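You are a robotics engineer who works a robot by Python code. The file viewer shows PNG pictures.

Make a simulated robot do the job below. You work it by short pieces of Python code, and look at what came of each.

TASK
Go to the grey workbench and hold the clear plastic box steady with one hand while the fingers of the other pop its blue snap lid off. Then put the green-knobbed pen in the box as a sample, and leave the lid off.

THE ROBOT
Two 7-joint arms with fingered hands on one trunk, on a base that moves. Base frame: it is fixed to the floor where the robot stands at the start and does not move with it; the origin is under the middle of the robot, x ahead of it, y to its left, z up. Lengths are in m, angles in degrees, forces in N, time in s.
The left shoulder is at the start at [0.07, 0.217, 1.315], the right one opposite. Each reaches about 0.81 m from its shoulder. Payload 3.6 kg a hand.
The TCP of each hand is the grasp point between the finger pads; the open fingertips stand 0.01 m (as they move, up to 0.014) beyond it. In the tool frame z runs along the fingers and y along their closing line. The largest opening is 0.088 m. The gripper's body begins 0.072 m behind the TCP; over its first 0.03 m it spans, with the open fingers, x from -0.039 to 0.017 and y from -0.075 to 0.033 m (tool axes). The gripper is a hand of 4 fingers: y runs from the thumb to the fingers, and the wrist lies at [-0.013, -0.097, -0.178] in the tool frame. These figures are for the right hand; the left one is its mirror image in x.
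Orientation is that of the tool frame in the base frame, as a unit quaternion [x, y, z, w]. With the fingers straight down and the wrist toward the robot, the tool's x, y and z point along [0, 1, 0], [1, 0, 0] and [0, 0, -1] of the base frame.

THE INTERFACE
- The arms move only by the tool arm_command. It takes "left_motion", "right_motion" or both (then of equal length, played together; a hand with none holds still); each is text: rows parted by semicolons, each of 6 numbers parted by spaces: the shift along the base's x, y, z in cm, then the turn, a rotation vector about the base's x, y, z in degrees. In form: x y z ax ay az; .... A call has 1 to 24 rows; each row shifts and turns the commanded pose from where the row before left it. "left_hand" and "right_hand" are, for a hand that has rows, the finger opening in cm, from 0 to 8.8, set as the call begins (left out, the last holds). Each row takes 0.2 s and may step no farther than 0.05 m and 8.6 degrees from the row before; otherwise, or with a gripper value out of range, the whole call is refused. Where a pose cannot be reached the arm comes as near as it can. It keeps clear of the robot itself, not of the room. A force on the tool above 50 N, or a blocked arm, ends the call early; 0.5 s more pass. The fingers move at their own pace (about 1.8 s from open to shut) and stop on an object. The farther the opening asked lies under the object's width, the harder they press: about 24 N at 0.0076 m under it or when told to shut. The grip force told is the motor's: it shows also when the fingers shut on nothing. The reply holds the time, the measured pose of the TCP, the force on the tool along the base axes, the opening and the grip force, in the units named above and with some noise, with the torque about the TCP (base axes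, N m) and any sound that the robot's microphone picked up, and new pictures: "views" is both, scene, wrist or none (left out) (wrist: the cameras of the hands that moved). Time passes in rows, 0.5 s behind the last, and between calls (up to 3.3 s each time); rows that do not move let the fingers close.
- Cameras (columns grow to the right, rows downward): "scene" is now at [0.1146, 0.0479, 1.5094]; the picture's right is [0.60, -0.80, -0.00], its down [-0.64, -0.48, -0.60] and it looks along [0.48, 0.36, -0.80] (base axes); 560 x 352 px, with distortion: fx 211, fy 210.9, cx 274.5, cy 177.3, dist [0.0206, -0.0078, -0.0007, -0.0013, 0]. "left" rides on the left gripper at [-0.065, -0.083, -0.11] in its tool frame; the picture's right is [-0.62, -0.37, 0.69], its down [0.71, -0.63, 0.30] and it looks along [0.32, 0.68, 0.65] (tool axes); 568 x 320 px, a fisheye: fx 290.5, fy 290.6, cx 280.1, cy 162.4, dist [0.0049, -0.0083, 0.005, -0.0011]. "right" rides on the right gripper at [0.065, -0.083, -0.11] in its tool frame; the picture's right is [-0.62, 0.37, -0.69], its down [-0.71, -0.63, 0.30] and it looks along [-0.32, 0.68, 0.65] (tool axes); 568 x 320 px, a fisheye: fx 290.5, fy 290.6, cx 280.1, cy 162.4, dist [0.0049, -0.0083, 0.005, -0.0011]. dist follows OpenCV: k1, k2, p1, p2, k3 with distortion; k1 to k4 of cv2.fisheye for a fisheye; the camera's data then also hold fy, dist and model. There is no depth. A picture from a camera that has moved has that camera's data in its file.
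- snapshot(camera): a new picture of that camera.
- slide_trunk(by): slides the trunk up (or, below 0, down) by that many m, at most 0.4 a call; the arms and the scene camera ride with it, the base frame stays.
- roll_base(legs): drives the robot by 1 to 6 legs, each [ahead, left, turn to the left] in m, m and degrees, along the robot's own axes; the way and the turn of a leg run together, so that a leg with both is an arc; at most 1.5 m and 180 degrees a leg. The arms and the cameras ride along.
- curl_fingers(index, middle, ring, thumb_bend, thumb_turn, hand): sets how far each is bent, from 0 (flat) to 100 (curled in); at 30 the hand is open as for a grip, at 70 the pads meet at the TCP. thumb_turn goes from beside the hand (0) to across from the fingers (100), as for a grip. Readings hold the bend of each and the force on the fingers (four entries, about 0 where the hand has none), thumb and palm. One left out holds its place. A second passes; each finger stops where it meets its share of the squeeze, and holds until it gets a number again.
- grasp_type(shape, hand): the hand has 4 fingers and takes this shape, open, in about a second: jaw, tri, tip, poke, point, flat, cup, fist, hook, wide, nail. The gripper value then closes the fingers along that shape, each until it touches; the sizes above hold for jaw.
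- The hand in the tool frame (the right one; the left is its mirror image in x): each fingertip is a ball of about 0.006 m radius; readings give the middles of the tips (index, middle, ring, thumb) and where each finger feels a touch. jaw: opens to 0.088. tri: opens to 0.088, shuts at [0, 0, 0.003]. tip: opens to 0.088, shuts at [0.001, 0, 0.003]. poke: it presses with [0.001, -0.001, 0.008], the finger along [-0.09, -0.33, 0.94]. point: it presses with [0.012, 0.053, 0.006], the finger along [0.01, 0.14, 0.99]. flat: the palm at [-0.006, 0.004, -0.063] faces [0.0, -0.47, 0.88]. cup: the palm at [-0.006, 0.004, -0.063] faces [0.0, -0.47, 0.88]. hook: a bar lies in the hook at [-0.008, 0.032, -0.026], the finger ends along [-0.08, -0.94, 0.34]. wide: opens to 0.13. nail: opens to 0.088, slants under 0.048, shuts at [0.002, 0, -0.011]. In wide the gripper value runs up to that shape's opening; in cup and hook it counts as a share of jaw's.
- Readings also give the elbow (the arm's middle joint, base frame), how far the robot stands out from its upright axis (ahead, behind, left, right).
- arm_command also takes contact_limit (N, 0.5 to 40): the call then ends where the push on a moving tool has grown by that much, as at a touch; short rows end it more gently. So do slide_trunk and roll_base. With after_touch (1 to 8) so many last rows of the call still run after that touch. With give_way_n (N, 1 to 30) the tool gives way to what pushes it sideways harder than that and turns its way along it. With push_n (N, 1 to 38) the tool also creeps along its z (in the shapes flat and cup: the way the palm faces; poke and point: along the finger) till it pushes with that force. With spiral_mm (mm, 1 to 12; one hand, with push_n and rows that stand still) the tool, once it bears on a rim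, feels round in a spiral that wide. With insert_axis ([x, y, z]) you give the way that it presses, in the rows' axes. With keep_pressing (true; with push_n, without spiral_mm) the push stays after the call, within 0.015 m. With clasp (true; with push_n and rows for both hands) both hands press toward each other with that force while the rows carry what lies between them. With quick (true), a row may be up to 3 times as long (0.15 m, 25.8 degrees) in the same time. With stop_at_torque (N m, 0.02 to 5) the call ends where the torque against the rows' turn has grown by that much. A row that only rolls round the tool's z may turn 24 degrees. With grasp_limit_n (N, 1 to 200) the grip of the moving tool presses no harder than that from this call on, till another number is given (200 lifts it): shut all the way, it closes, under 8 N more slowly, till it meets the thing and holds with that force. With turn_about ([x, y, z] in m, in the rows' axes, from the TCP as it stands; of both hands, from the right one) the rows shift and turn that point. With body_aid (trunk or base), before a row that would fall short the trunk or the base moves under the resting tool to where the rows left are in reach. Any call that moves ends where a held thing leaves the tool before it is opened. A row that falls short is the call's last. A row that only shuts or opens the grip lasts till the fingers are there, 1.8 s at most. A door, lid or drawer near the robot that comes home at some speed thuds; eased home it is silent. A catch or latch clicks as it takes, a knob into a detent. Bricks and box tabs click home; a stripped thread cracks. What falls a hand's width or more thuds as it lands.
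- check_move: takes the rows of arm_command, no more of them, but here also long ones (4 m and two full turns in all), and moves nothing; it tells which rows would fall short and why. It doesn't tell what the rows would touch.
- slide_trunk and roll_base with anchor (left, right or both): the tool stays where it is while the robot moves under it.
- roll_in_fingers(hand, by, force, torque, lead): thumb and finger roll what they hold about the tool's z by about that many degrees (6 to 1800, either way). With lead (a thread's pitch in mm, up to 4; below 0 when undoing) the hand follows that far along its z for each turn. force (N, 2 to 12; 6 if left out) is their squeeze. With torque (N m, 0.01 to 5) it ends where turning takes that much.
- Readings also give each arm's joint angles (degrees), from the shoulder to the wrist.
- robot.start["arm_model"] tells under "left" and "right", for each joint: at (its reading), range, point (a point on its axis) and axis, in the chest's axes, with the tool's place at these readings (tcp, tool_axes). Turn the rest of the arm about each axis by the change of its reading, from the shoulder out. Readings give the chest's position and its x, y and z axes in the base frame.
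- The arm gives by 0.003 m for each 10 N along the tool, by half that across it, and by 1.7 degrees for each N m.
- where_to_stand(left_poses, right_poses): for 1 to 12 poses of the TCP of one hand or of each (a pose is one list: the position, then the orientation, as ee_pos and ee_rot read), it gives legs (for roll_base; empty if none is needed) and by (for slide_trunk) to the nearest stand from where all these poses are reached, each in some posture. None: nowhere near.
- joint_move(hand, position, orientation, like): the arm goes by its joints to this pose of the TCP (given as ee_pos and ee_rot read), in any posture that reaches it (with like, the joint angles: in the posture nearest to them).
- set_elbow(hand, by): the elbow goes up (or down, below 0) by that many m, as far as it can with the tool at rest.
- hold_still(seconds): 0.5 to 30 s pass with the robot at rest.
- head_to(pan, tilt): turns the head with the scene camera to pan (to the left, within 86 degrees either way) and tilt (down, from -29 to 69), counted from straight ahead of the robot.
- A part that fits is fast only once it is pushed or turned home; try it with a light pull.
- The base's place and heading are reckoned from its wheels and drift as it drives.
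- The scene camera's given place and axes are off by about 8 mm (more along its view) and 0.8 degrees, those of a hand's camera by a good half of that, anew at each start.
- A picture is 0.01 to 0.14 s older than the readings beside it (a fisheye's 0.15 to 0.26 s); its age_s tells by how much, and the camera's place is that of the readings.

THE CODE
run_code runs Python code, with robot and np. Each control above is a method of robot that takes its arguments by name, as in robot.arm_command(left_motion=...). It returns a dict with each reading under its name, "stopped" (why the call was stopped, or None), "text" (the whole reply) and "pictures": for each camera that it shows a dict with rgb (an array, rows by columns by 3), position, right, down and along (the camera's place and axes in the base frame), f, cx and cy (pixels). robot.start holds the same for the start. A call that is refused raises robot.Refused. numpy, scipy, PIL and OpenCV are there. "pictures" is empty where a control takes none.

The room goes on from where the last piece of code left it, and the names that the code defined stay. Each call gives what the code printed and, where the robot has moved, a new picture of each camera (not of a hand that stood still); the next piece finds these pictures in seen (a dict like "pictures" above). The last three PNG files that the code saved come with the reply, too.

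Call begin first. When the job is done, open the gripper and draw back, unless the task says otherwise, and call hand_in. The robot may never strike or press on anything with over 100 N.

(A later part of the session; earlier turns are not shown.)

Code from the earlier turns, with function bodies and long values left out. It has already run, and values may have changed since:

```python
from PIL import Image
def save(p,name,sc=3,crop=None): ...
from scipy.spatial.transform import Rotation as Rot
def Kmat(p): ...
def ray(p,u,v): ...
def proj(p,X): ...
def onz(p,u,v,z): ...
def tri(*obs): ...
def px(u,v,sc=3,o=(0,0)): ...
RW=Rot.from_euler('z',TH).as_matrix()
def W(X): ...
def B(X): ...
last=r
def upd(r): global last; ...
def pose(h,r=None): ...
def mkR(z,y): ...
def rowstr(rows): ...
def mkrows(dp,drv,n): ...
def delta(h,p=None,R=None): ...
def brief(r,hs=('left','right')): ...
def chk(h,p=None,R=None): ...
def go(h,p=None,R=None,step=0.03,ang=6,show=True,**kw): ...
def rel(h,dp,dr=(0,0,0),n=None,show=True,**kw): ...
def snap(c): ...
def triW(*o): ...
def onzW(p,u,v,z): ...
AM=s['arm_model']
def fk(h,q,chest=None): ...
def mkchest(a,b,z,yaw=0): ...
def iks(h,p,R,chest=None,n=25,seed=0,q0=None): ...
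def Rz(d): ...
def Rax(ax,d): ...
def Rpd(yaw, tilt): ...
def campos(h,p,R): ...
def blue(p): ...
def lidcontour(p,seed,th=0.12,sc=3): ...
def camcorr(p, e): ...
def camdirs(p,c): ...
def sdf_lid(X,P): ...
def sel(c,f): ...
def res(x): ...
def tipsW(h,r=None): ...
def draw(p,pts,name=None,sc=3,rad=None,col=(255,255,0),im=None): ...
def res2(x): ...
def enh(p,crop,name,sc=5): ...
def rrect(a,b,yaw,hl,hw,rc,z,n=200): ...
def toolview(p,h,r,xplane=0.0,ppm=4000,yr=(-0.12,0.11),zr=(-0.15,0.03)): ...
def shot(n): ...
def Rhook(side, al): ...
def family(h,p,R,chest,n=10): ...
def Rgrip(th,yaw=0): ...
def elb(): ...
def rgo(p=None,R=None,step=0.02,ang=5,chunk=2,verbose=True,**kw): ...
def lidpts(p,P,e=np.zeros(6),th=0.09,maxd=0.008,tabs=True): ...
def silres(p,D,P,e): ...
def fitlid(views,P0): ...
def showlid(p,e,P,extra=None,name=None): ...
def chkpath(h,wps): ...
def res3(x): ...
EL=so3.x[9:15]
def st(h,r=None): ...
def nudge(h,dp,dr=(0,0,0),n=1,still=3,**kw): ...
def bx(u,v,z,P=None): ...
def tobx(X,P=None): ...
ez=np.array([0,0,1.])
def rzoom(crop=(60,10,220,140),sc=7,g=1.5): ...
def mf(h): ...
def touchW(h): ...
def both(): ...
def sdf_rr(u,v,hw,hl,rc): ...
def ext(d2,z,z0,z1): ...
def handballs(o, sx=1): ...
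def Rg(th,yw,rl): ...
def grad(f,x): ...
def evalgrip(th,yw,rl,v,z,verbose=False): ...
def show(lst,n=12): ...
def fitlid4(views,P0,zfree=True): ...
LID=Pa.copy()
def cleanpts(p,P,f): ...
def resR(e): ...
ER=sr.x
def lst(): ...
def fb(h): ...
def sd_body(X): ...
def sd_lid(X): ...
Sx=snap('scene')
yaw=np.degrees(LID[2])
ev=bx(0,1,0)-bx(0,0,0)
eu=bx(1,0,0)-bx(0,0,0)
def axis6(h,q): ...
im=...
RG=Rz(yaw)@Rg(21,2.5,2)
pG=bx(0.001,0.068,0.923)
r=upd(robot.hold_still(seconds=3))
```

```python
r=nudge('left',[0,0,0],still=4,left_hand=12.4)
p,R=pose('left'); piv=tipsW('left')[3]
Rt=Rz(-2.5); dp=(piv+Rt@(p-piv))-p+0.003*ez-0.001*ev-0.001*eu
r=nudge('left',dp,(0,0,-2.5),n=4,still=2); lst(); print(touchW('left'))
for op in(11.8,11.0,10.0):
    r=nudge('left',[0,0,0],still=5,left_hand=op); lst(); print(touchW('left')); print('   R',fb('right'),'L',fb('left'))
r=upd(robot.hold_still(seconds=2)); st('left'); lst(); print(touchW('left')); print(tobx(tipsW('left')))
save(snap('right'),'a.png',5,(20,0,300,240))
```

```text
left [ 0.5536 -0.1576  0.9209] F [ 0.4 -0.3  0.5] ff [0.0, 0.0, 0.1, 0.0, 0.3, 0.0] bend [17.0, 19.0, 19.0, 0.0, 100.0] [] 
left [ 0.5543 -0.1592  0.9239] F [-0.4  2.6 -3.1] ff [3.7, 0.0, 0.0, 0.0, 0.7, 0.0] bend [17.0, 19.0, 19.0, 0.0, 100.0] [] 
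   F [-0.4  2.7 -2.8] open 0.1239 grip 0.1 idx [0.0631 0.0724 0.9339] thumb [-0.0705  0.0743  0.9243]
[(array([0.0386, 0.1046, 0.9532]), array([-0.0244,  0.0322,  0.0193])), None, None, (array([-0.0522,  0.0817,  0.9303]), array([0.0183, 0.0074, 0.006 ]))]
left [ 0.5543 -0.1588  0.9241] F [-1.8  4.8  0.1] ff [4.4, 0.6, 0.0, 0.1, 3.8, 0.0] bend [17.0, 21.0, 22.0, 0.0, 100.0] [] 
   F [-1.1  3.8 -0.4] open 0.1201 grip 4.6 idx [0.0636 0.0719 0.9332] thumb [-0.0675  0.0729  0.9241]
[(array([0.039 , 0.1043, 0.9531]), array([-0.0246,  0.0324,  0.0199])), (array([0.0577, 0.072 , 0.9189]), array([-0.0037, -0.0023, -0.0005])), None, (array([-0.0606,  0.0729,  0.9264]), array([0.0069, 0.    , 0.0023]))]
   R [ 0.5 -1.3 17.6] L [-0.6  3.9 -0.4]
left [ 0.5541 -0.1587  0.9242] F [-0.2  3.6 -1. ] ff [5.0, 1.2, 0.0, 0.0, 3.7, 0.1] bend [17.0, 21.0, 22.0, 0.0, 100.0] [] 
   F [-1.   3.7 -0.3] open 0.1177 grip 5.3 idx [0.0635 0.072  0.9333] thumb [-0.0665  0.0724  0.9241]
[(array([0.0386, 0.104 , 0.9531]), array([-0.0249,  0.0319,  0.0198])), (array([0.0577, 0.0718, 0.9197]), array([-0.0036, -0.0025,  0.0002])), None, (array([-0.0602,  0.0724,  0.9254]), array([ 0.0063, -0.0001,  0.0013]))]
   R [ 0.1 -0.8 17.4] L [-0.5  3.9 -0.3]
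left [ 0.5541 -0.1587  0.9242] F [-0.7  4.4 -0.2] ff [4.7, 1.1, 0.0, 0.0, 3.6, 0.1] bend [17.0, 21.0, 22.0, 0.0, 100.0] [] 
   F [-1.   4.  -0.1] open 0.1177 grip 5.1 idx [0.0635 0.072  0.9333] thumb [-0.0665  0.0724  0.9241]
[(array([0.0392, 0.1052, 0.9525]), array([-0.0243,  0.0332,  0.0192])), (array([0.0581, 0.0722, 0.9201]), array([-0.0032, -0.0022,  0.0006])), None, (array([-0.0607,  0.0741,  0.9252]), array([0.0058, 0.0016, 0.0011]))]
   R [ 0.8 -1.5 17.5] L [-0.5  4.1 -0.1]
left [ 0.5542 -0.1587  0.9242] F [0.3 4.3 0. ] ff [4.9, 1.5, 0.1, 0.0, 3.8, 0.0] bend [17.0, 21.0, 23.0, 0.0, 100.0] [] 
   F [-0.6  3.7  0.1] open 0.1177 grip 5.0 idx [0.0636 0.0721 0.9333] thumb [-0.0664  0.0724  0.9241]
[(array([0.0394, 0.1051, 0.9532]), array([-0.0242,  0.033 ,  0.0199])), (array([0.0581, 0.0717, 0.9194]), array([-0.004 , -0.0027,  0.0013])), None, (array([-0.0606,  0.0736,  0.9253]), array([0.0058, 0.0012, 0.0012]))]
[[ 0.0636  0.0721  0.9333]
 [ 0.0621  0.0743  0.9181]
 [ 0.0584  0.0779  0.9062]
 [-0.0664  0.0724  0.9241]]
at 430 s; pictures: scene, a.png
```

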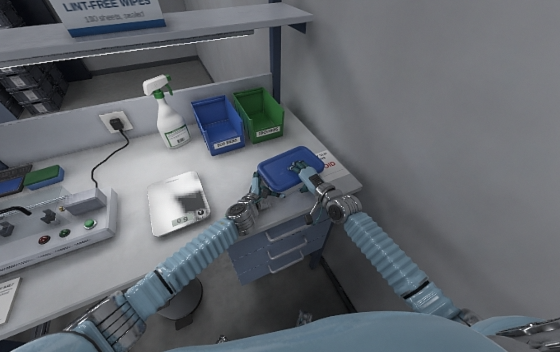

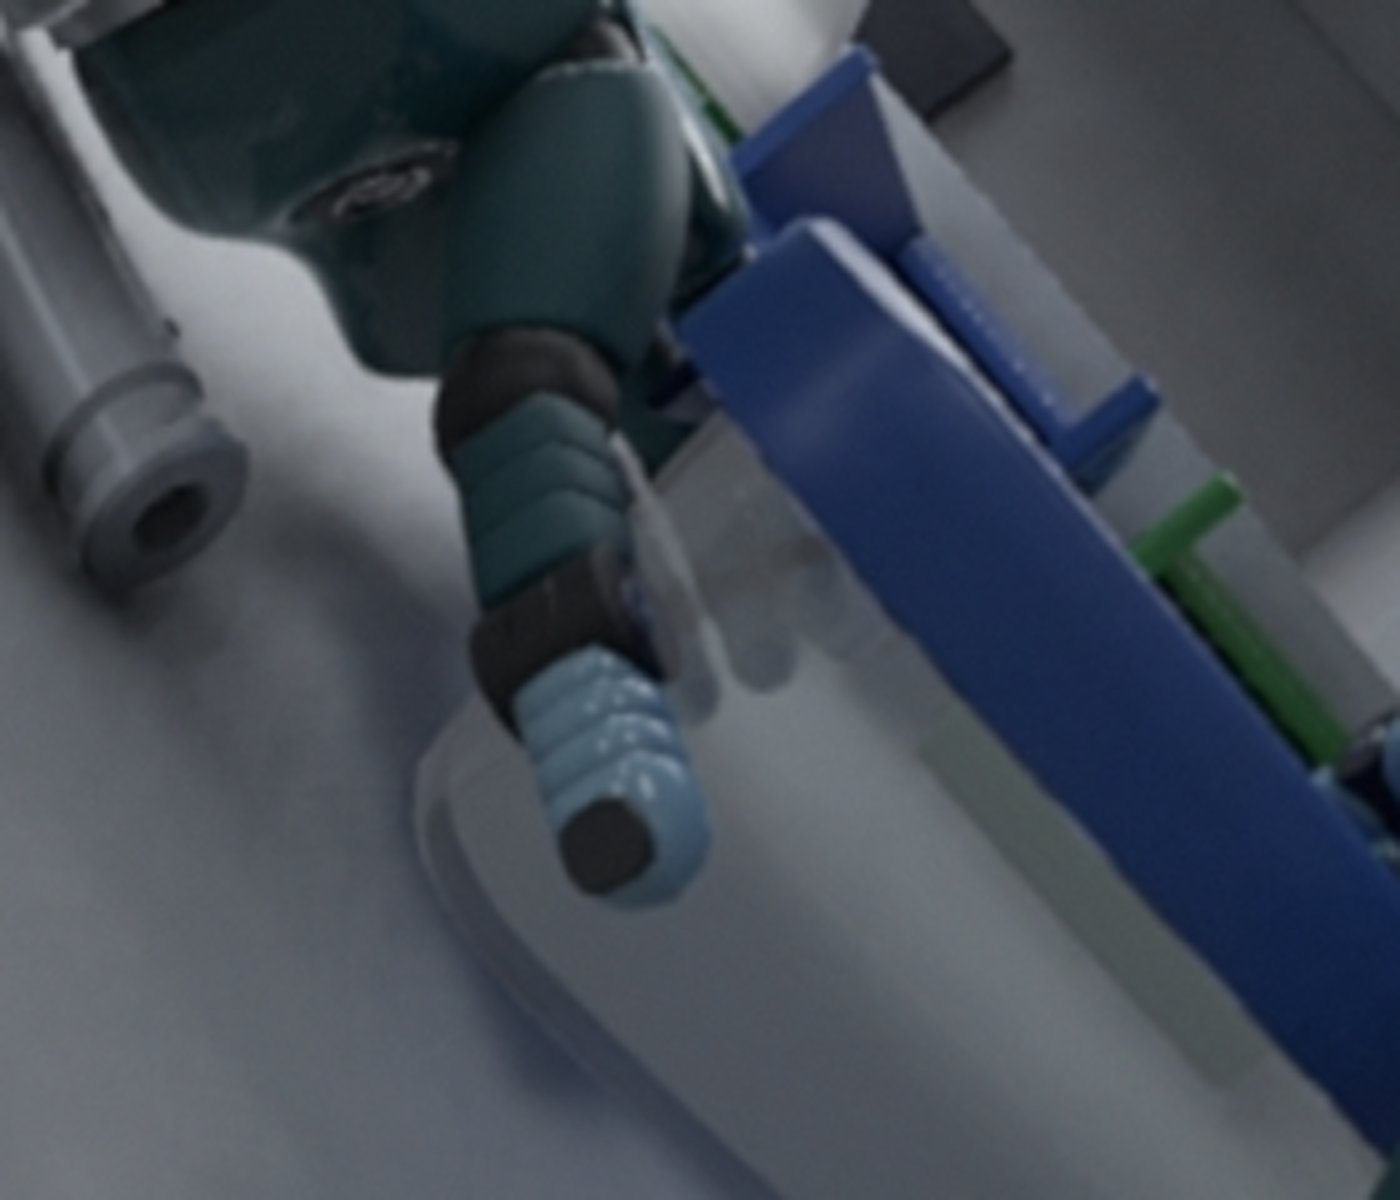

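```python
r=nudge('left',-0.0025*ez,n=2,still=5,left_hand=12.3); lst(); print(touchW('left'))
for op in(11.6,10.0):
    r=nudge('left',[0,0,0],still=6,left_hand=op); lst(); print(touchW('left')); print('   R',fb('right'),'L',fb('left'))
r=upd(robot.hold_still(seconds=2)); st('left'); lst(); print(touchW('left')); print(tobx(tipsW('left')))
save(snap('right'),'a.png',5,(20,0,300,240))
```

```text
left [ 0.5556 -0.1615  0.924 ] F [-1.4  2.2 -0.9] ff [2.3, 0.0, 0.1, 0.1, 2.0, 0.0] bend [15.0, 19.0, 20.0, 0.0, 100.0] [] 
   F [-0.9  2.5 -0.6] open 0.1238 grip 0.0 idx [0.0683 0.0705 0.9325] thumb [-0.0679  0.0715  0.9244]
[(array([0.0412, 0.1028, 0.9532]), array([-0.0271,  0.0323,  0.0207])), None, None, (array([-0.0517,  0.0795,  0.9287]), array([0.0162, 0.0079, 0.0043]))]
left [ 0.5547 -0.1594  0.923 ] F [-0.9  4.6 -0.9] ff [6.2, 1.1, 0.3, 0.0, 5.4, 0.1] bend [19.0, 21.0, 23.0, 0.0, 100.0] [] 
   F [-0.4  3.8 -0.2] open 0.1176 grip 4.9 idx [0.0625 0.0703 0.9307] thumb [-0.0668  0.0727  0.9235]
[(array([0.0593, 0.0716, 0.9337]), array([-0.0033,  0.0012,  0.003 ])), (array([0.0571, 0.0714, 0.9188]), array([-0.0044, -0.0015,  0.0008])), None, (array([-0.0608,  0.0713,  0.9256]), array([ 0.006 , -0.0014,  0.0021]))]
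   R [ 0.3 -1.2 17.6] L [ 0.2  3.9 -0.2]
left [ 0.5548 -0.1592  0.9232] F [-0.2  4.4 -0.4] ff [6.0, 1.7, 0.1, 0.0, 5.9, 0.1] bend [18.0, 21.0, 23.0, 0.0, 100.0] [] 
   F [-0.4  4.5  0.2] open 0.1156 grip 4.9 idx [0.0627 0.0706 0.9312] thumb [-0.0656  0.0714  0.9234]
[(array([0.0588, 0.0722, 0.9331]), array([-0.0039,  0.0016,  0.0019])), (array([0.057 , 0.071 , 0.9185]), array([-0.004 , -0.0009, -0.0005])), None, (array([-0.0605,  0.0728,  0.9249]), array([0.0052, 0.0014, 0.0015]))]
   R [ 0.7 -1.3 17.5] L [0.2 4.5 0.2]
left [ 0.5548 -0.159   0.9231] F [-0.   5.7 -0.8] ff [6.9, 1.6, 0.3, 0.0, 6.3, 0.1] bend [18.0, 21.0, 23.0, 0.0, 100.0] [] 
   F [-0.2  4.7  0. ] open 0.1155 grip 4.8 idx [0.0627 0.0708 0.931 ] thumb [-0.0656  0.0714  0.9235]
[(array([0.059 , 0.0715, 0.9342]), array([-0.0037,  0.0007,  0.0032])), (array([0.0565, 0.071 , 0.9181]), array([-0.0045, -0.0011, -0.0006])), None, (array([-0.0612,  0.0717,  0.9244]), array([0.0045, 0.0002, 0.0009]))]
[[ 0.0627  0.0708  0.931 ]
 [ 0.061   0.0721  0.9187]
 [ 0.0576  0.0773  0.9056]
 [-0.0656  0.0714  0.9235]]
at 438 s; pictures: scene, a.png
```

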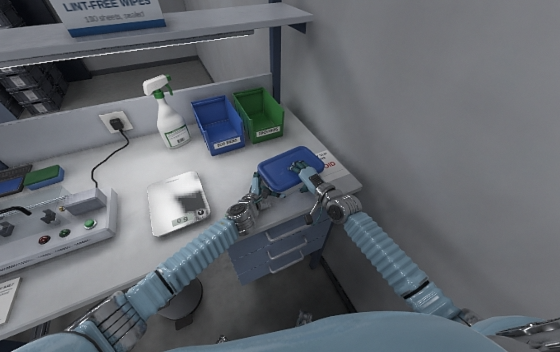

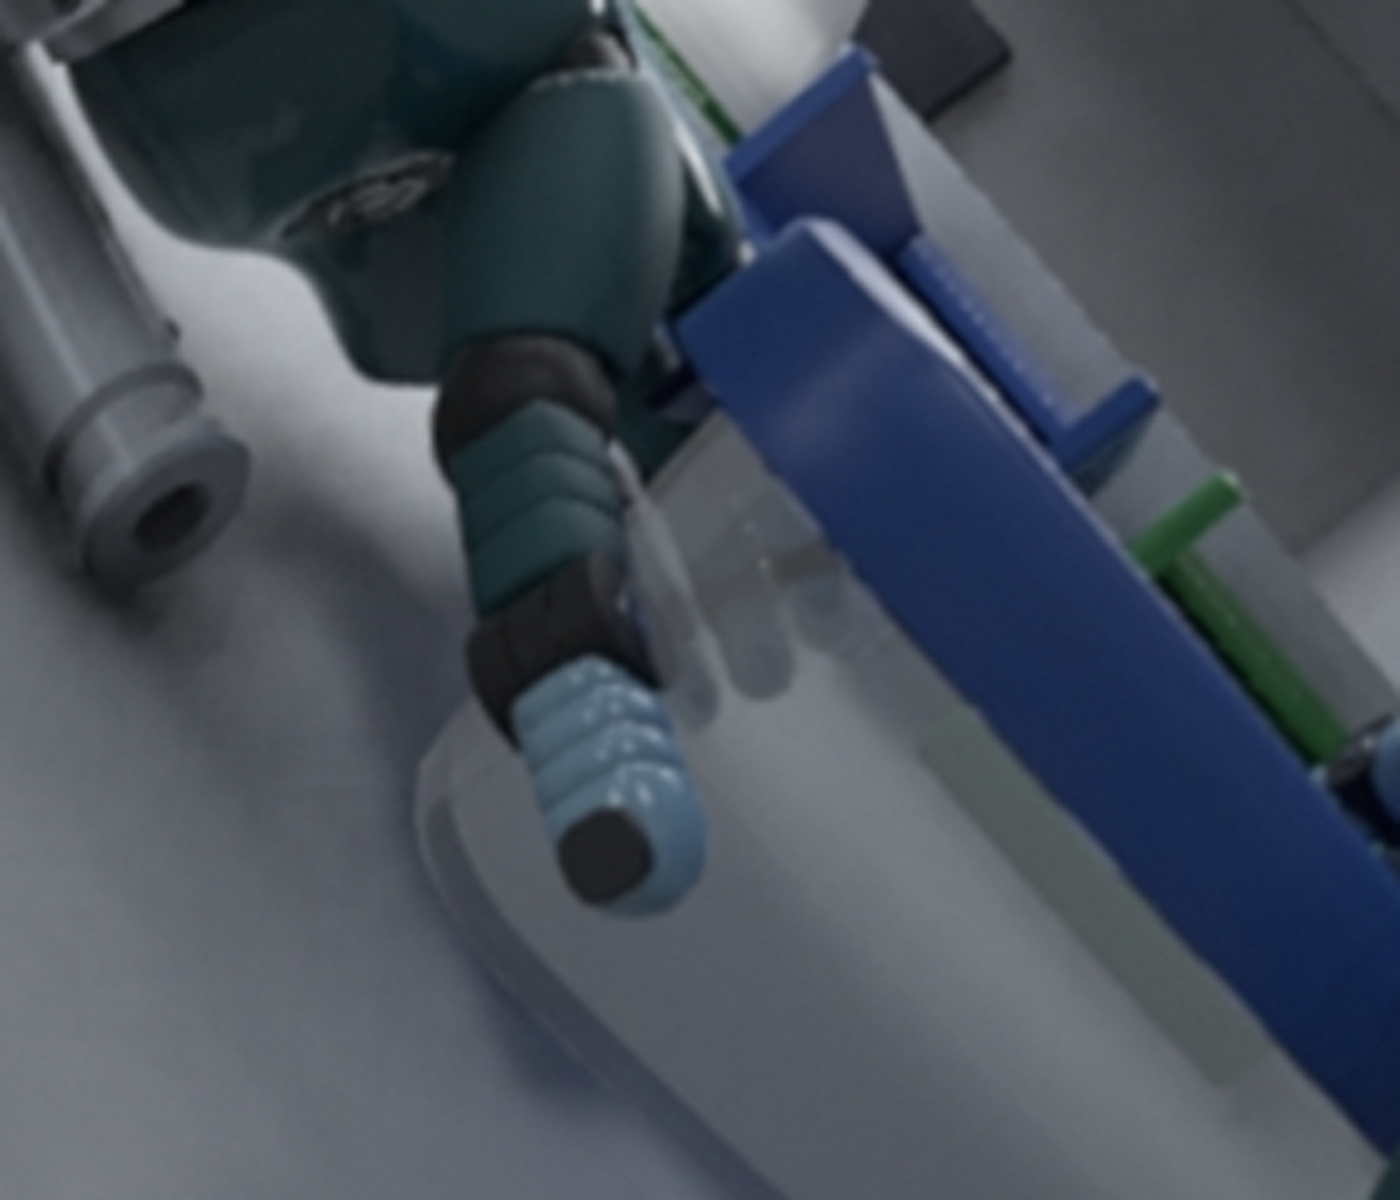

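```python
for i in range(3):
    r=nudge('left',0.001*ev,n=1,still=4); lst(); print('   R',fb('right'),'L',fb('left'))
    if abs(fb('left')[1])<1.0: break
r=upd(robot.hold_still(seconds=2)); st('left'); lst(); print(touchW('left'))
r=nudge('left',[0,0,0],still=8,left_hand=0); lst(); print(touchW('left')); print('   R',fb('right'),'L',fb('left'))
```

```text
left [ 0.5544 -0.158   0.9235] F [-0.   4.   0.2] ff [6.6, 1.5, 0.3, 0.1, 5.8, 0.0] bend [18.0, 21.0, 23.0, 0.0, 100.0] [] 
   F [-0.2  3.7 -0. ] open 0.1155 grip 5.1 idx [0.0621 0.0704 0.933 ] thumb [-0.0659  0.0725  0.924 ]
   R [ 1.3 -1.4 17.4] L [ 0.3  3.7 -0. ]
left [ 0.5541 -0.1576  0.9237] F [ 1.4  3.  -0.3] ff [6.3, 1.6, 0.2, 0.0, 5.0, 0.0] bend [18.0, 21.0, 23.0, 0.0, 100.0] [] 
   F [ 1.8  2.6 -0.1] open 0.1146 grip 4.4 idx [0.0619 0.071  0.9312] thumb [-0.0662  0.073   0.9242]
   R [-0.6 -0.8 17.6] L [ 2.1  2.3 -0.1]
left [ 0.5535 -0.158   0.9226] F [1.2 2.2 0.9] ff [8.9, 2.7, 0.3, 0.1, 10.2, 0.0] bend [18.0, 21.0, 23.0, 0.0, 100.0] [] 
   F [1.8 1.9 0. ] open 0.1142 grip 12.0 idx [0.0617 0.071  0.932 ] thumb [-0.0649  0.0725  0.9233]
   R [-0.4 -0.9 17.6] L [2.  1.6 0. ]
left [ 0.5543 -0.1566  0.9218] F [2.2 3.6 0.4] ff [12.1, 4.3, 0.8, 0.1, 13.9, 0.0] bend [20.0, 23.0, 25.0, 0.0, 100.0] [] 
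   F [2.7 2.8 0.4] open 0.112 grip 17.1 idx [0.0606 0.0713 0.9293] thumb [-0.0644  0.0731  0.9221]
[(array([0.058 , 0.0716, 0.9301]), array([-0.0025,  0.0003,  0.0008])), (array([0.0562, 0.0715, 0.9162]), array([-0.0027, -0.002 , -0.0001])), (array([0.0534, 0.0764, 0.8999]), array([-0.0014, -0.0013, -0.0039])), (array([-0.0601,  0.0718,  0.9211]), array([ 0.0043, -0.0013, -0.001 ]))]
left [ 0.5546 -0.1563  0.922 ] F [2.4 4.6 0.9] ff [11.3, 5.1, 2.0, 0.0, 14.6, 0.0] bend [20.0, 23.0, 26.0, 0.0, 100.0] [] 
   F [2.2 4.2 0.7] open 0.1117 grip 17.4 idx [0.0609 0.0715 0.9293] thumb [-0.0641  0.0733  0.9207]
[(array([0.0582, 0.0714, 0.9312]), array([-0.0028, -0.    ,  0.0018])), (array([0.0555, 0.0714, 0.9168]), array([-0.0035, -0.0022,  0.0018])), (array([0.0517, 0.0756, 0.9028]), array([-0.0021, -0.003 , -0.0011])), (array([-0.0605,  0.0715,  0.9222]), array([ 0.0035, -0.0018,  0.0015]))]
   R [-0.3 -1.3 17.5] L [2.7 3.9 0.7]
at 446 s; pictures: scene, left
```

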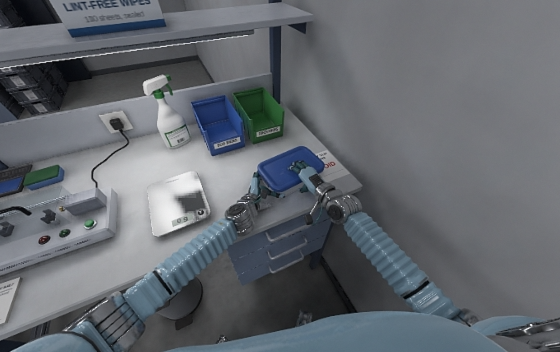

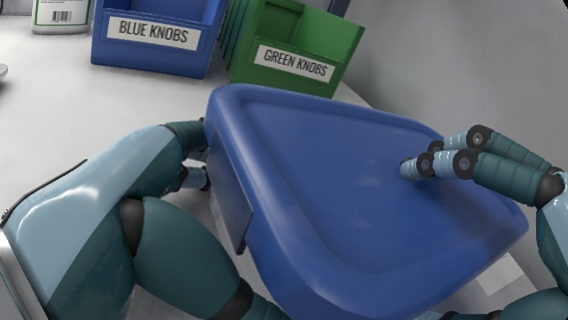

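```python
r=nudge('left',0.001*ev,n=1,still=2)
for i in range(4):
    r=nudge('right',[0,0,0.005],n=3,still=1); lst(); print('   R',fb('right'),'L',fb('left'),r['left_finger forces'])
r=nudge('right',[0,0,0.008],n=2,still=1)
for i in range(2):
    r=upd(robot.hold_still(seconds=3)); st('left'); lst(); print(touchW('left'))
Lx=snap('left'); Rx=snap('right'); showlid(Lx,EL,LID,tipsW('left'),'a.png'); save(Rx,'b.png')
```

```text
left [ 0.5545 -0.1564  0.9229] F [ 3.   3.3 -1.3] ff [11.2, 4.8, 2.2, 0.1, 14.1, 0.0] bend [21.0, 23.0, 26.0, 0.0, 100.0] [] 
right [ 0.5221 -0.2205  0.9446] F [-0.2 -0.8 13.4] ff [4.0, 9.9, 0.0, 0.0, 0.0, 0.0] bend [39.0, 39.0, 38.0, 37.0, 99.0] [] 
   F [2.3 4.1 0.7] open 0.1114 grip 17.8 idx [0.0609 0.0714 0.9301] thumb [-0.0646  0.0725  0.9232]
   R [-0.3 -0.8 13.4] L [2.8 3.8 0.7] [11.0, 4.8, 2.6, 0.0, 14.4, 0.0]
right [ 0.5226 -0.2207  0.9464] F [ 1.  -1.   8.4] ff [3.0, 5.4, 0.0, 0.0, 0.1, 0.0] bend [39.0, 40.0, 38.0, 37.0, 99.0] [] 
   F [0.7 3.9 1.7] open 0.1114 grip 17.9 idx [0.0607 0.0709 0.9299] thumb [-0.0647  0.0723  0.9232]
   R [ 0.9 -1.1  8.4] L [1.3 3.8 1.7] [10.3, 4.7, 2.5, 0.1, 14.9, 0.0]
right [ 0.5211 -0.2201  0.9466] F [ 0.2 -1.8  3.2] ff [0.5, 2.8, 0.1, 0.0, 0.0, 0.1] bend [39.0, 40.0, 38.0, 37.0, 99.0] [] 
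   F [0.7 3.3 2.1] open 0.1113 grip 17.8 idx [0.0617 0.0704 0.9298] thumb [-0.0638  0.0716  0.9229]
   R [-0.1 -1.8  3.2] L [1.1 3.1 2.1] [10.2, 5.4, 2.8, 0.0, 15.3, 0.0]
right [ 0.5204 -0.2204  0.9487] F [-0.3 -0.3  0.4] ff [0.0, 0.1, 0.0, 0.0, 0.2, 0.0] bend [38.0, 38.0, 38.0, 37.0, 99.0] [] 
   F [1.5 0.8 2.9] open 0.0697 grip 16.6 idx [0.0413 0.0601 0.9272] thumb [-0.0324  0.0632  0.9205]
   R [-0.3 -0.2  0.4] L [1.6 0.6 2.9] [0.4, 0.1, 2.9, 0.0, 0.0, 0.0]
right [ 0.5193 -0.2205  0.9549] F [-2.4 -1.5 -0.2] ff [0.1, 0.0, 0.0, 0.0, 1.5, 0.0] bend [38.0, 38.0, 38.0, 39.0, 99.0] [] stopped in row 3 (left hand): the held thing left the tool; the commanded pose is now the measured one
left [ 0.5559 -0.1568  0.9231] F [1.4 0.1 2. ] ff [1.2, 0.1, 2.2, 0.0, 0.1, 0.0] bend [52.0, 53.0, 33.0, 56.0, 100.0] [] 
   F [2.2 1.1 1.4] open 0.0382 grip 5.0 idx [0.0254 0.0628 0.9263] thumb [-0.0217  0.065   0.9233]
[(array([0.0243, 0.0566, 0.9284]), array([-0.0011, -0.0062,  0.0021])), None, (array([0.049 , 0.0717, 0.9004]), array([ 0.0016, -0.0026, -0.0035])), None]
left [ 0.5556 -0.1568  0.9233] F [1.2 0.9 2.2] ff [0.0, 0.1, 2.3, 0.0, 0.0, 0.1] bend [70.0, 71.0, 36.0, 77.0, 100.0] [] 
   F [0.7 0.3 2.1] open 0.0069 grip 23.5 idx [0.0061 0.064  0.9241] thumb [0.0023 0.0696 0.925 ]
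[None, None, (array([0.0456, 0.07  , 0.8997]), array([ 0.0022, -0.0032, -0.0046])), None]
at 459 s; pictures: scene, right, left, a.png, b.png
```

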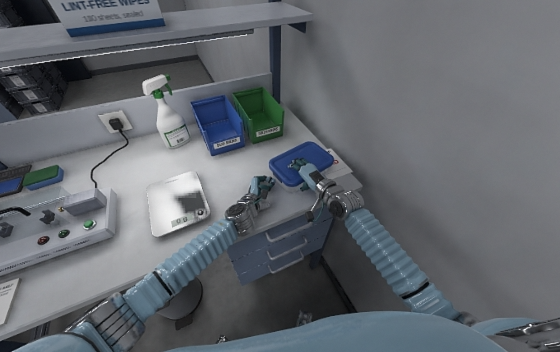

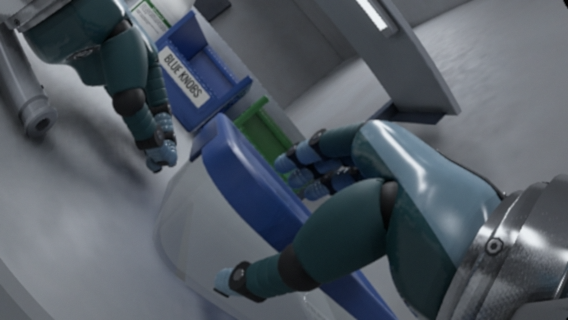

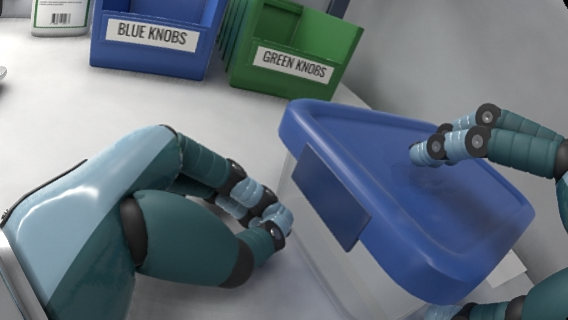

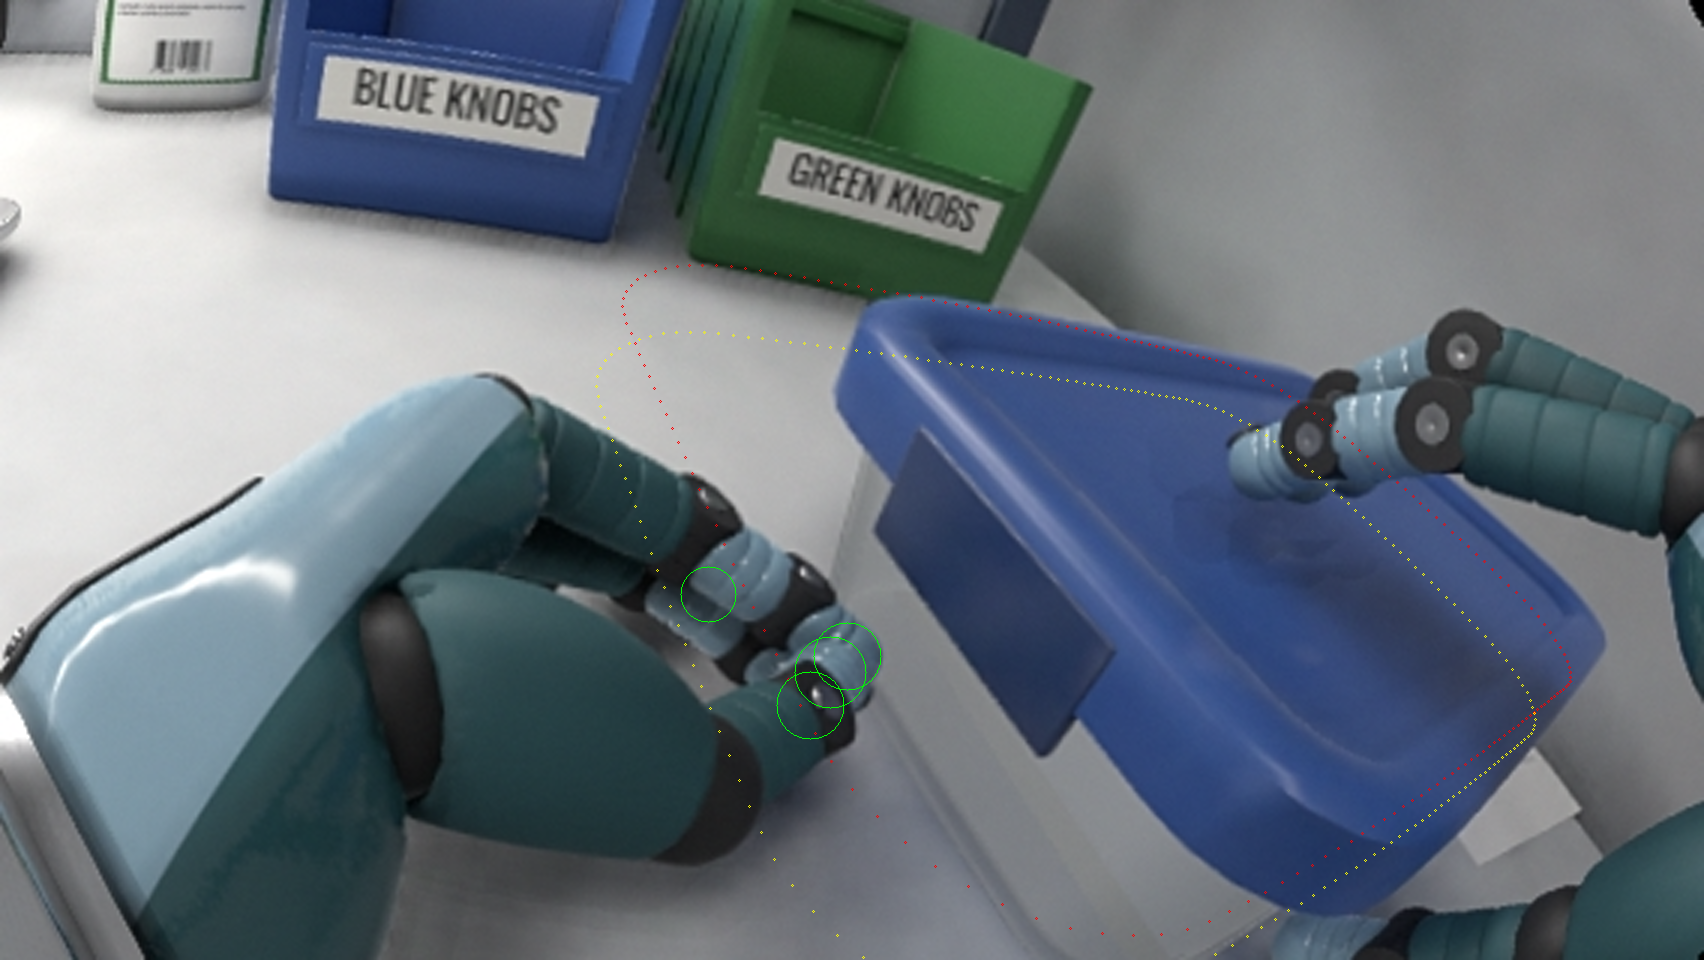

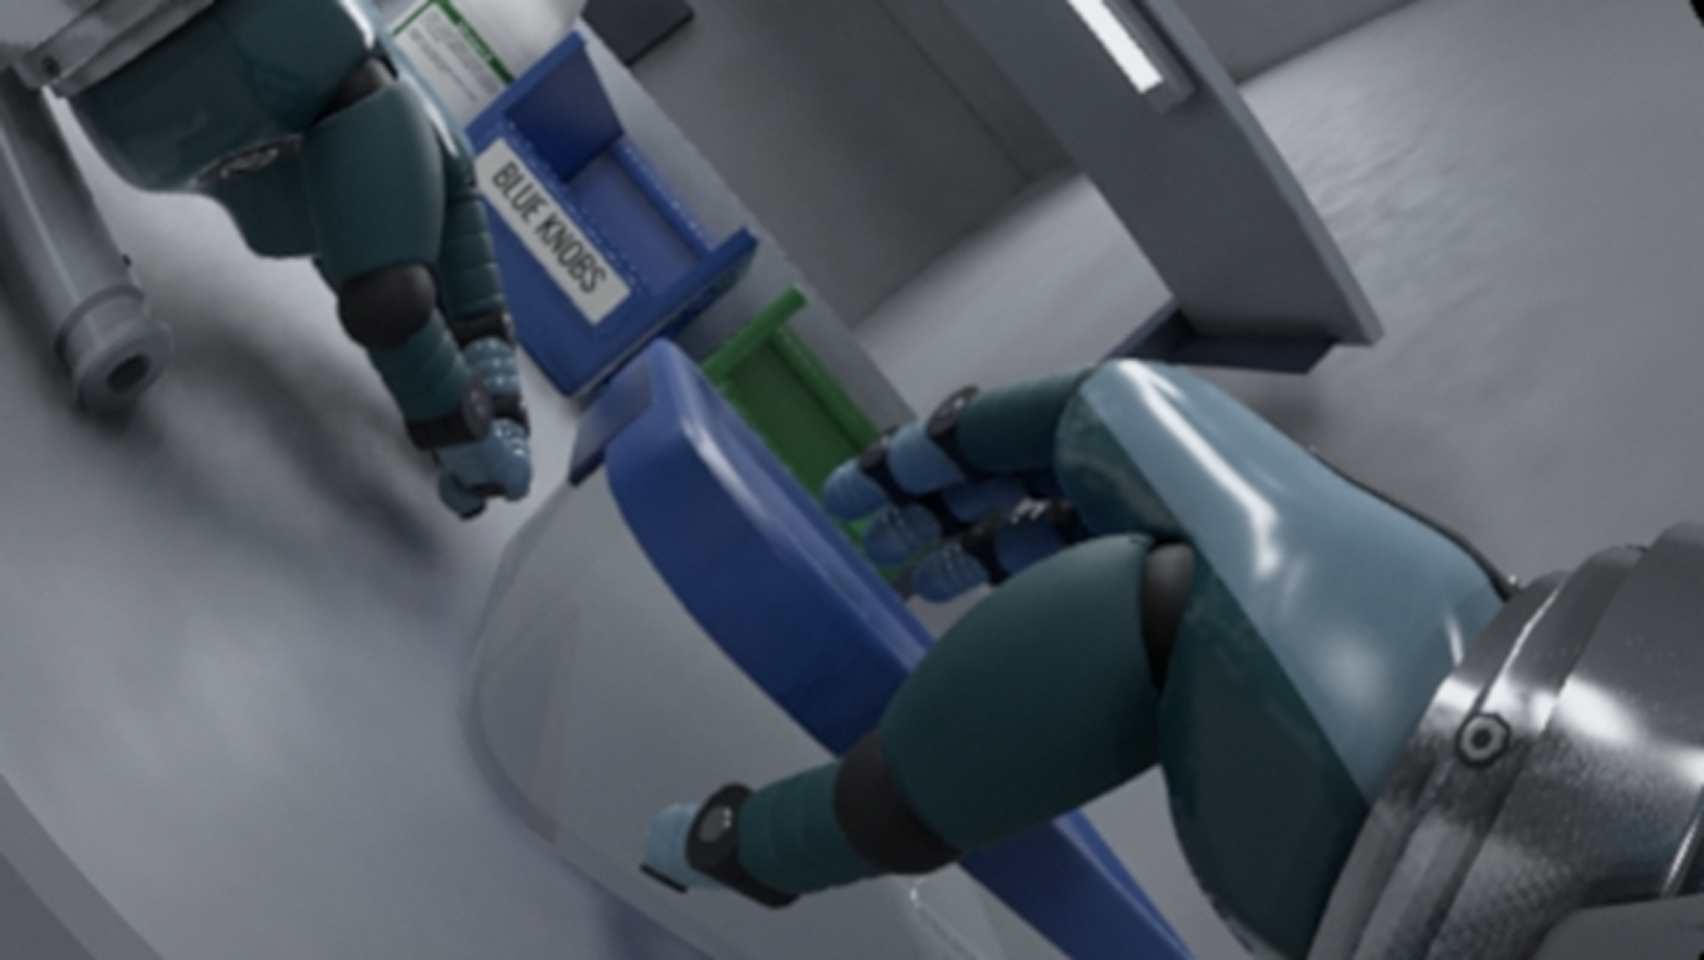

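```python
import inspect
ps=snap('scene'); pl=snap('left'); pr=snap('right')
save(ps,'s.png',2); save(pl,'l.png',2); save(pr,'r.png',2)
print(last['text'])
```

```text
(p, name, sc=3, crop=None)
clock: 459.3
left_ee_pos: [0.5522, 0.1682, 0.9233]
left_ee_rot: [0.357, 0.741, -0.225, 0.522]
left_wrist_force: [0.5, 1.4, 2.2]
left_mean force: [0.43, 0.67, 2.13]
left_ft_torque: [0.12, -0.1, 0.02]
left_opening: 0.0069
left_grip_force: 23.5
left_shape: wide
left_bend: [70.0, 71.0, 36.0, 77.0, 100.0]
left_finger forces: [0.0, 0.1, 2.3, 0.0, 0.0, 0.1]
left_fingertips: [[-0.0015, 0.007, 0.0025], [0.0088, 0.004, 0.0007], [0.0217, 0.0434, 0.0012], [-0.0005, 0.0032, -0.003]]
left_touch: [-, -, [0.025, 0.0454, 0.0058], -]
left_joint angles: [30.4, 15.2, -59.5, 76.5, -34.7, -21.7, 148.0]
left_elbow: [0.0893, 0.3901, 1.0401]
right_ee_pos: [0.5561, 0.0955, 0.955]
right_ee_rot: [0.389, 0.846, 0.329, 0.156]
right_wrist_force: [-0.7, -0.7, -0.5]
right_mean force: [-0.04, -0.02, 0.17]
right_ft_torque: [-0.01, 0.01, 0.0]
right_opening: 0.0705
right_grip_force: 0.1
right_shape: jaw
right_bend: [38.0, 38.0, 38.0, 38.0, 98.0]
right_finger forces: [0.0, 0.0, 0.0, 0.0, 0.1, 0.0]
right_fingertips: [[0.0051, 0.0404, 0.0026], [-0.009, 0.0402, 0.0035], [-0.0235, 0.0408, 0.0002], [0.0, -0.0411, 0.0034]]
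right_joint angles: [0.0, 25.4, -14.4, 103.1, 39.3, -16.7, -15.2]
right_elbow: [0.1497, -0.219, 1.0144]
trunk travel left (down, up): [-0.756, 0.184]
robot x, y, heading: [-0.0431, 0.0635, 17.2]
stands out: [0.644, 0.336, 0.373, 0.399]
chest position: [-0.0444, 0.0669, 1.2673]
chest axes: [[0.954, 0.2999, 0.0002], [-0.2999, 0.954, -0.0001], [-0.0002, 0.0001, 1.0]]
head pan, tilt: [-9.9, 47.9]
stops so far: 1
at 460 s; pictures: s.png, l.png, r.png
```

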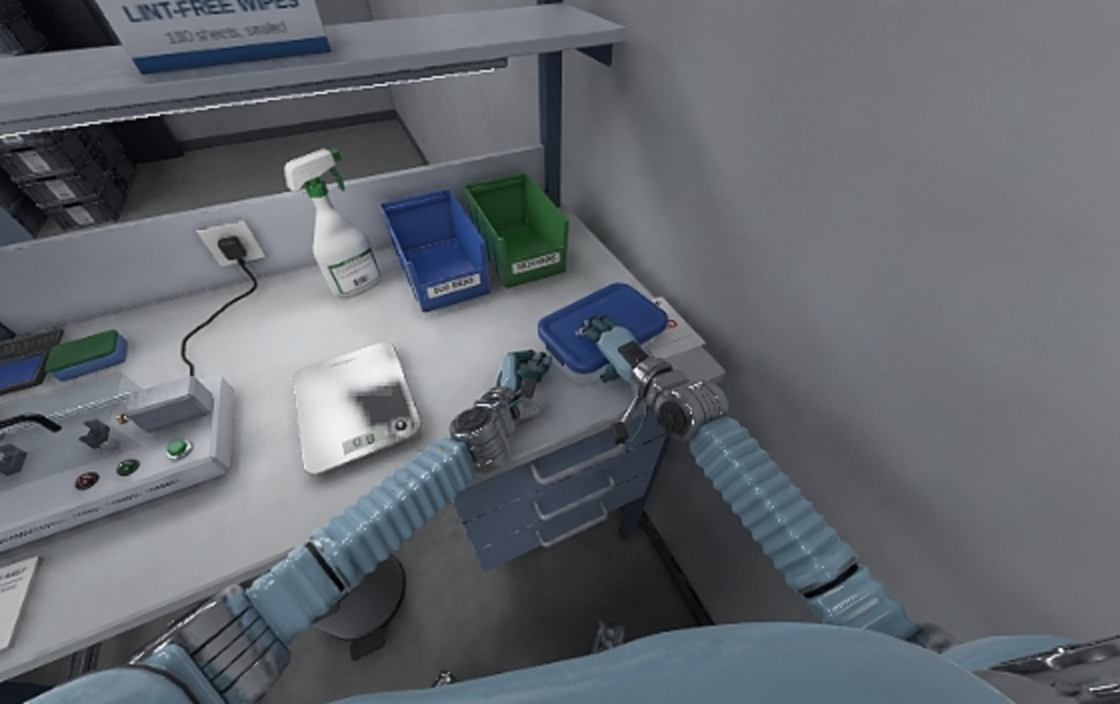

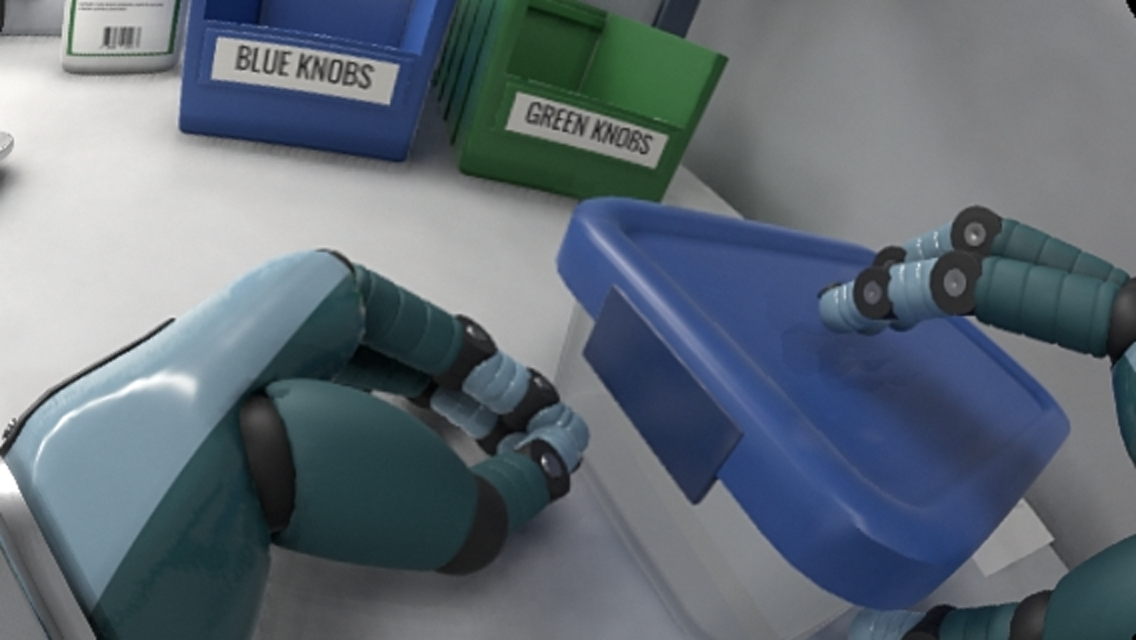

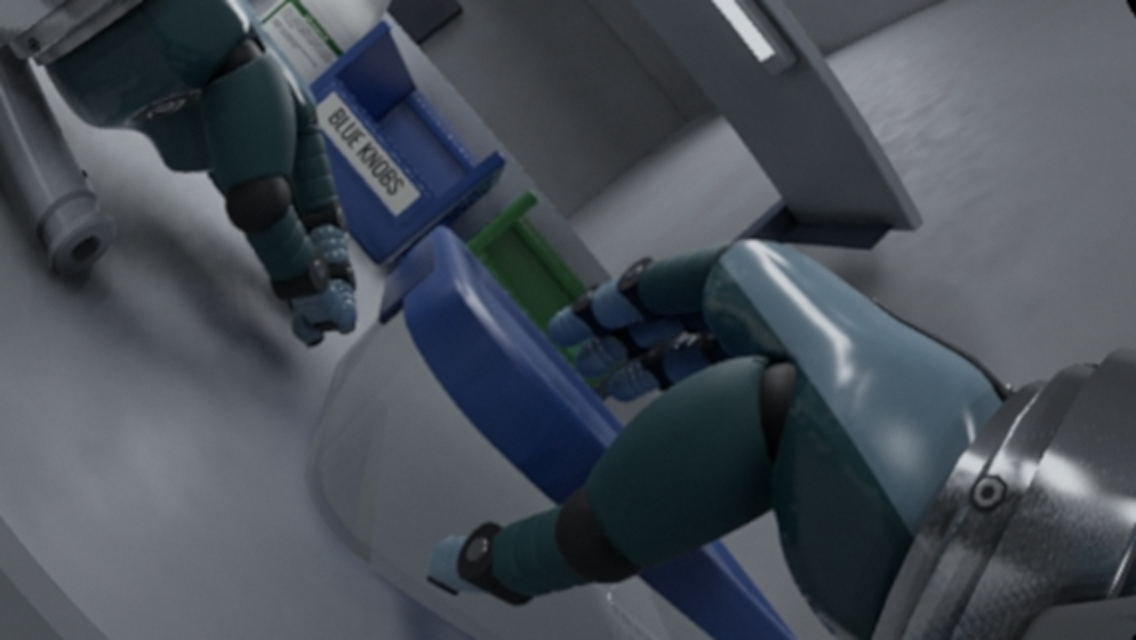

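```python
P0=LID.copy(); P0[:3]=[0.572,-0.26,0.13]
P1=fitlid4([(pl,EL),(pr,ER)],P0)
P2=fitlid4([(pl,EL)],P0)
showlid(pl,EL,P1,None,'l.png'); showlid(pr,ER,P1,None,'r.png')
import time
t0=time.time()
for th in [0,5,10,13,15,17,19,21]:
    best=None
    for rl in [-4,0,4]:
      for yw in [-4,0,4]:
        for z in np.arange(0.920,0.940,0.003):
            for v in np.arange(0.056,0.072,0.002):
                e=evalgrip(th,yw,rl,v,z)
                if e is None: continue
                if e['lid']>=0 and e['tab']>=0.0 and e['gap0']>=0:
                    sc=max(e['ct'][1],e['cf'][1])
                    if best is None or sc<best[0]: best=(sc,rl,yw,z,v,e)
                    break
    if best: 
        e=best[5]; print(th,np.round(best[:5],4),'wr',round(e['wr'],3),'ct',e['ct'].round(4),'cf',e['cf'].round(4),'at,af',round(e['at']),round(e['af']),'gap0',round(e['gap0'],4),'o',e['o'])
    if time.time()-t0>100: break
```

```text
lid [ 0.5676 -0.2595  0.1974  0.0013] rms mm 1.559487592106913 258
lid [ 0.5692 -0.2681  0.1956  0.0019] rms mm 1.0501327921129295 149
5 [ 0.0738 -4.      0.      0.938   0.07  ] wr -0.002 ct [-0.0599  0.0738  0.9438] cf [0.0592 0.0732 0.9396] at,af 31 36 gap0 0.0049 o 11.7
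code53:47: RuntimeWarning: invalid value encountered in arccos
  at=np.degrees(np.arccos(-nt@l)); af=np.degrees(np.arccos(nf@l))
10 [0.0734 0.     0.     0.935  0.068 ] wr 0.004 ct [-0.0591  0.0731  0.9373] cf [0.0593 0.0734 0.9419] at,af 43 24 gap0 0.0035 o 11.8
13 [ 0.0728 -4.      0.      0.932   0.068 ] wr 0.016 ct [-0.0586  0.0728  0.9392] cf [0.0584 0.0726 0.9344] at,af 32 17 gap0 0.0037 o 11.7
15 [0.0732 0.     0.     0.932  0.07  ] wr 0.016 ct [-0.0584  0.0724  0.9344] cf [0.0596 0.0732 0.9388] at,af 42 16 gap0 0.0047 o 11.6
17 [0.0728 0.     0.     0.929  0.068 ] wr 0.019 ct [-0.0586  0.0726  0.9324] cf [0.0586 0.0728 0.9366] at,af 42 18 gap0 0.0033 o 11.7
19 [0.0728 4.     4.     0.926  0.07  ] wr 0.016 ct [-0.0573  0.0715  0.9253] cf [0.0587 0.0728 0.9372] at,af 33 46 gap0 0.0052 o 11.5
21 [0.0726 0.     0.     0.926  0.068 ] wr 0.024 ct [-0.0585  0.0725  0.9301] cf [0.0586 0.0726 0.9347] at,af 41 32 gap0 0.0033 o 11.7
at 460 s; pictures: l.png, r.png
```

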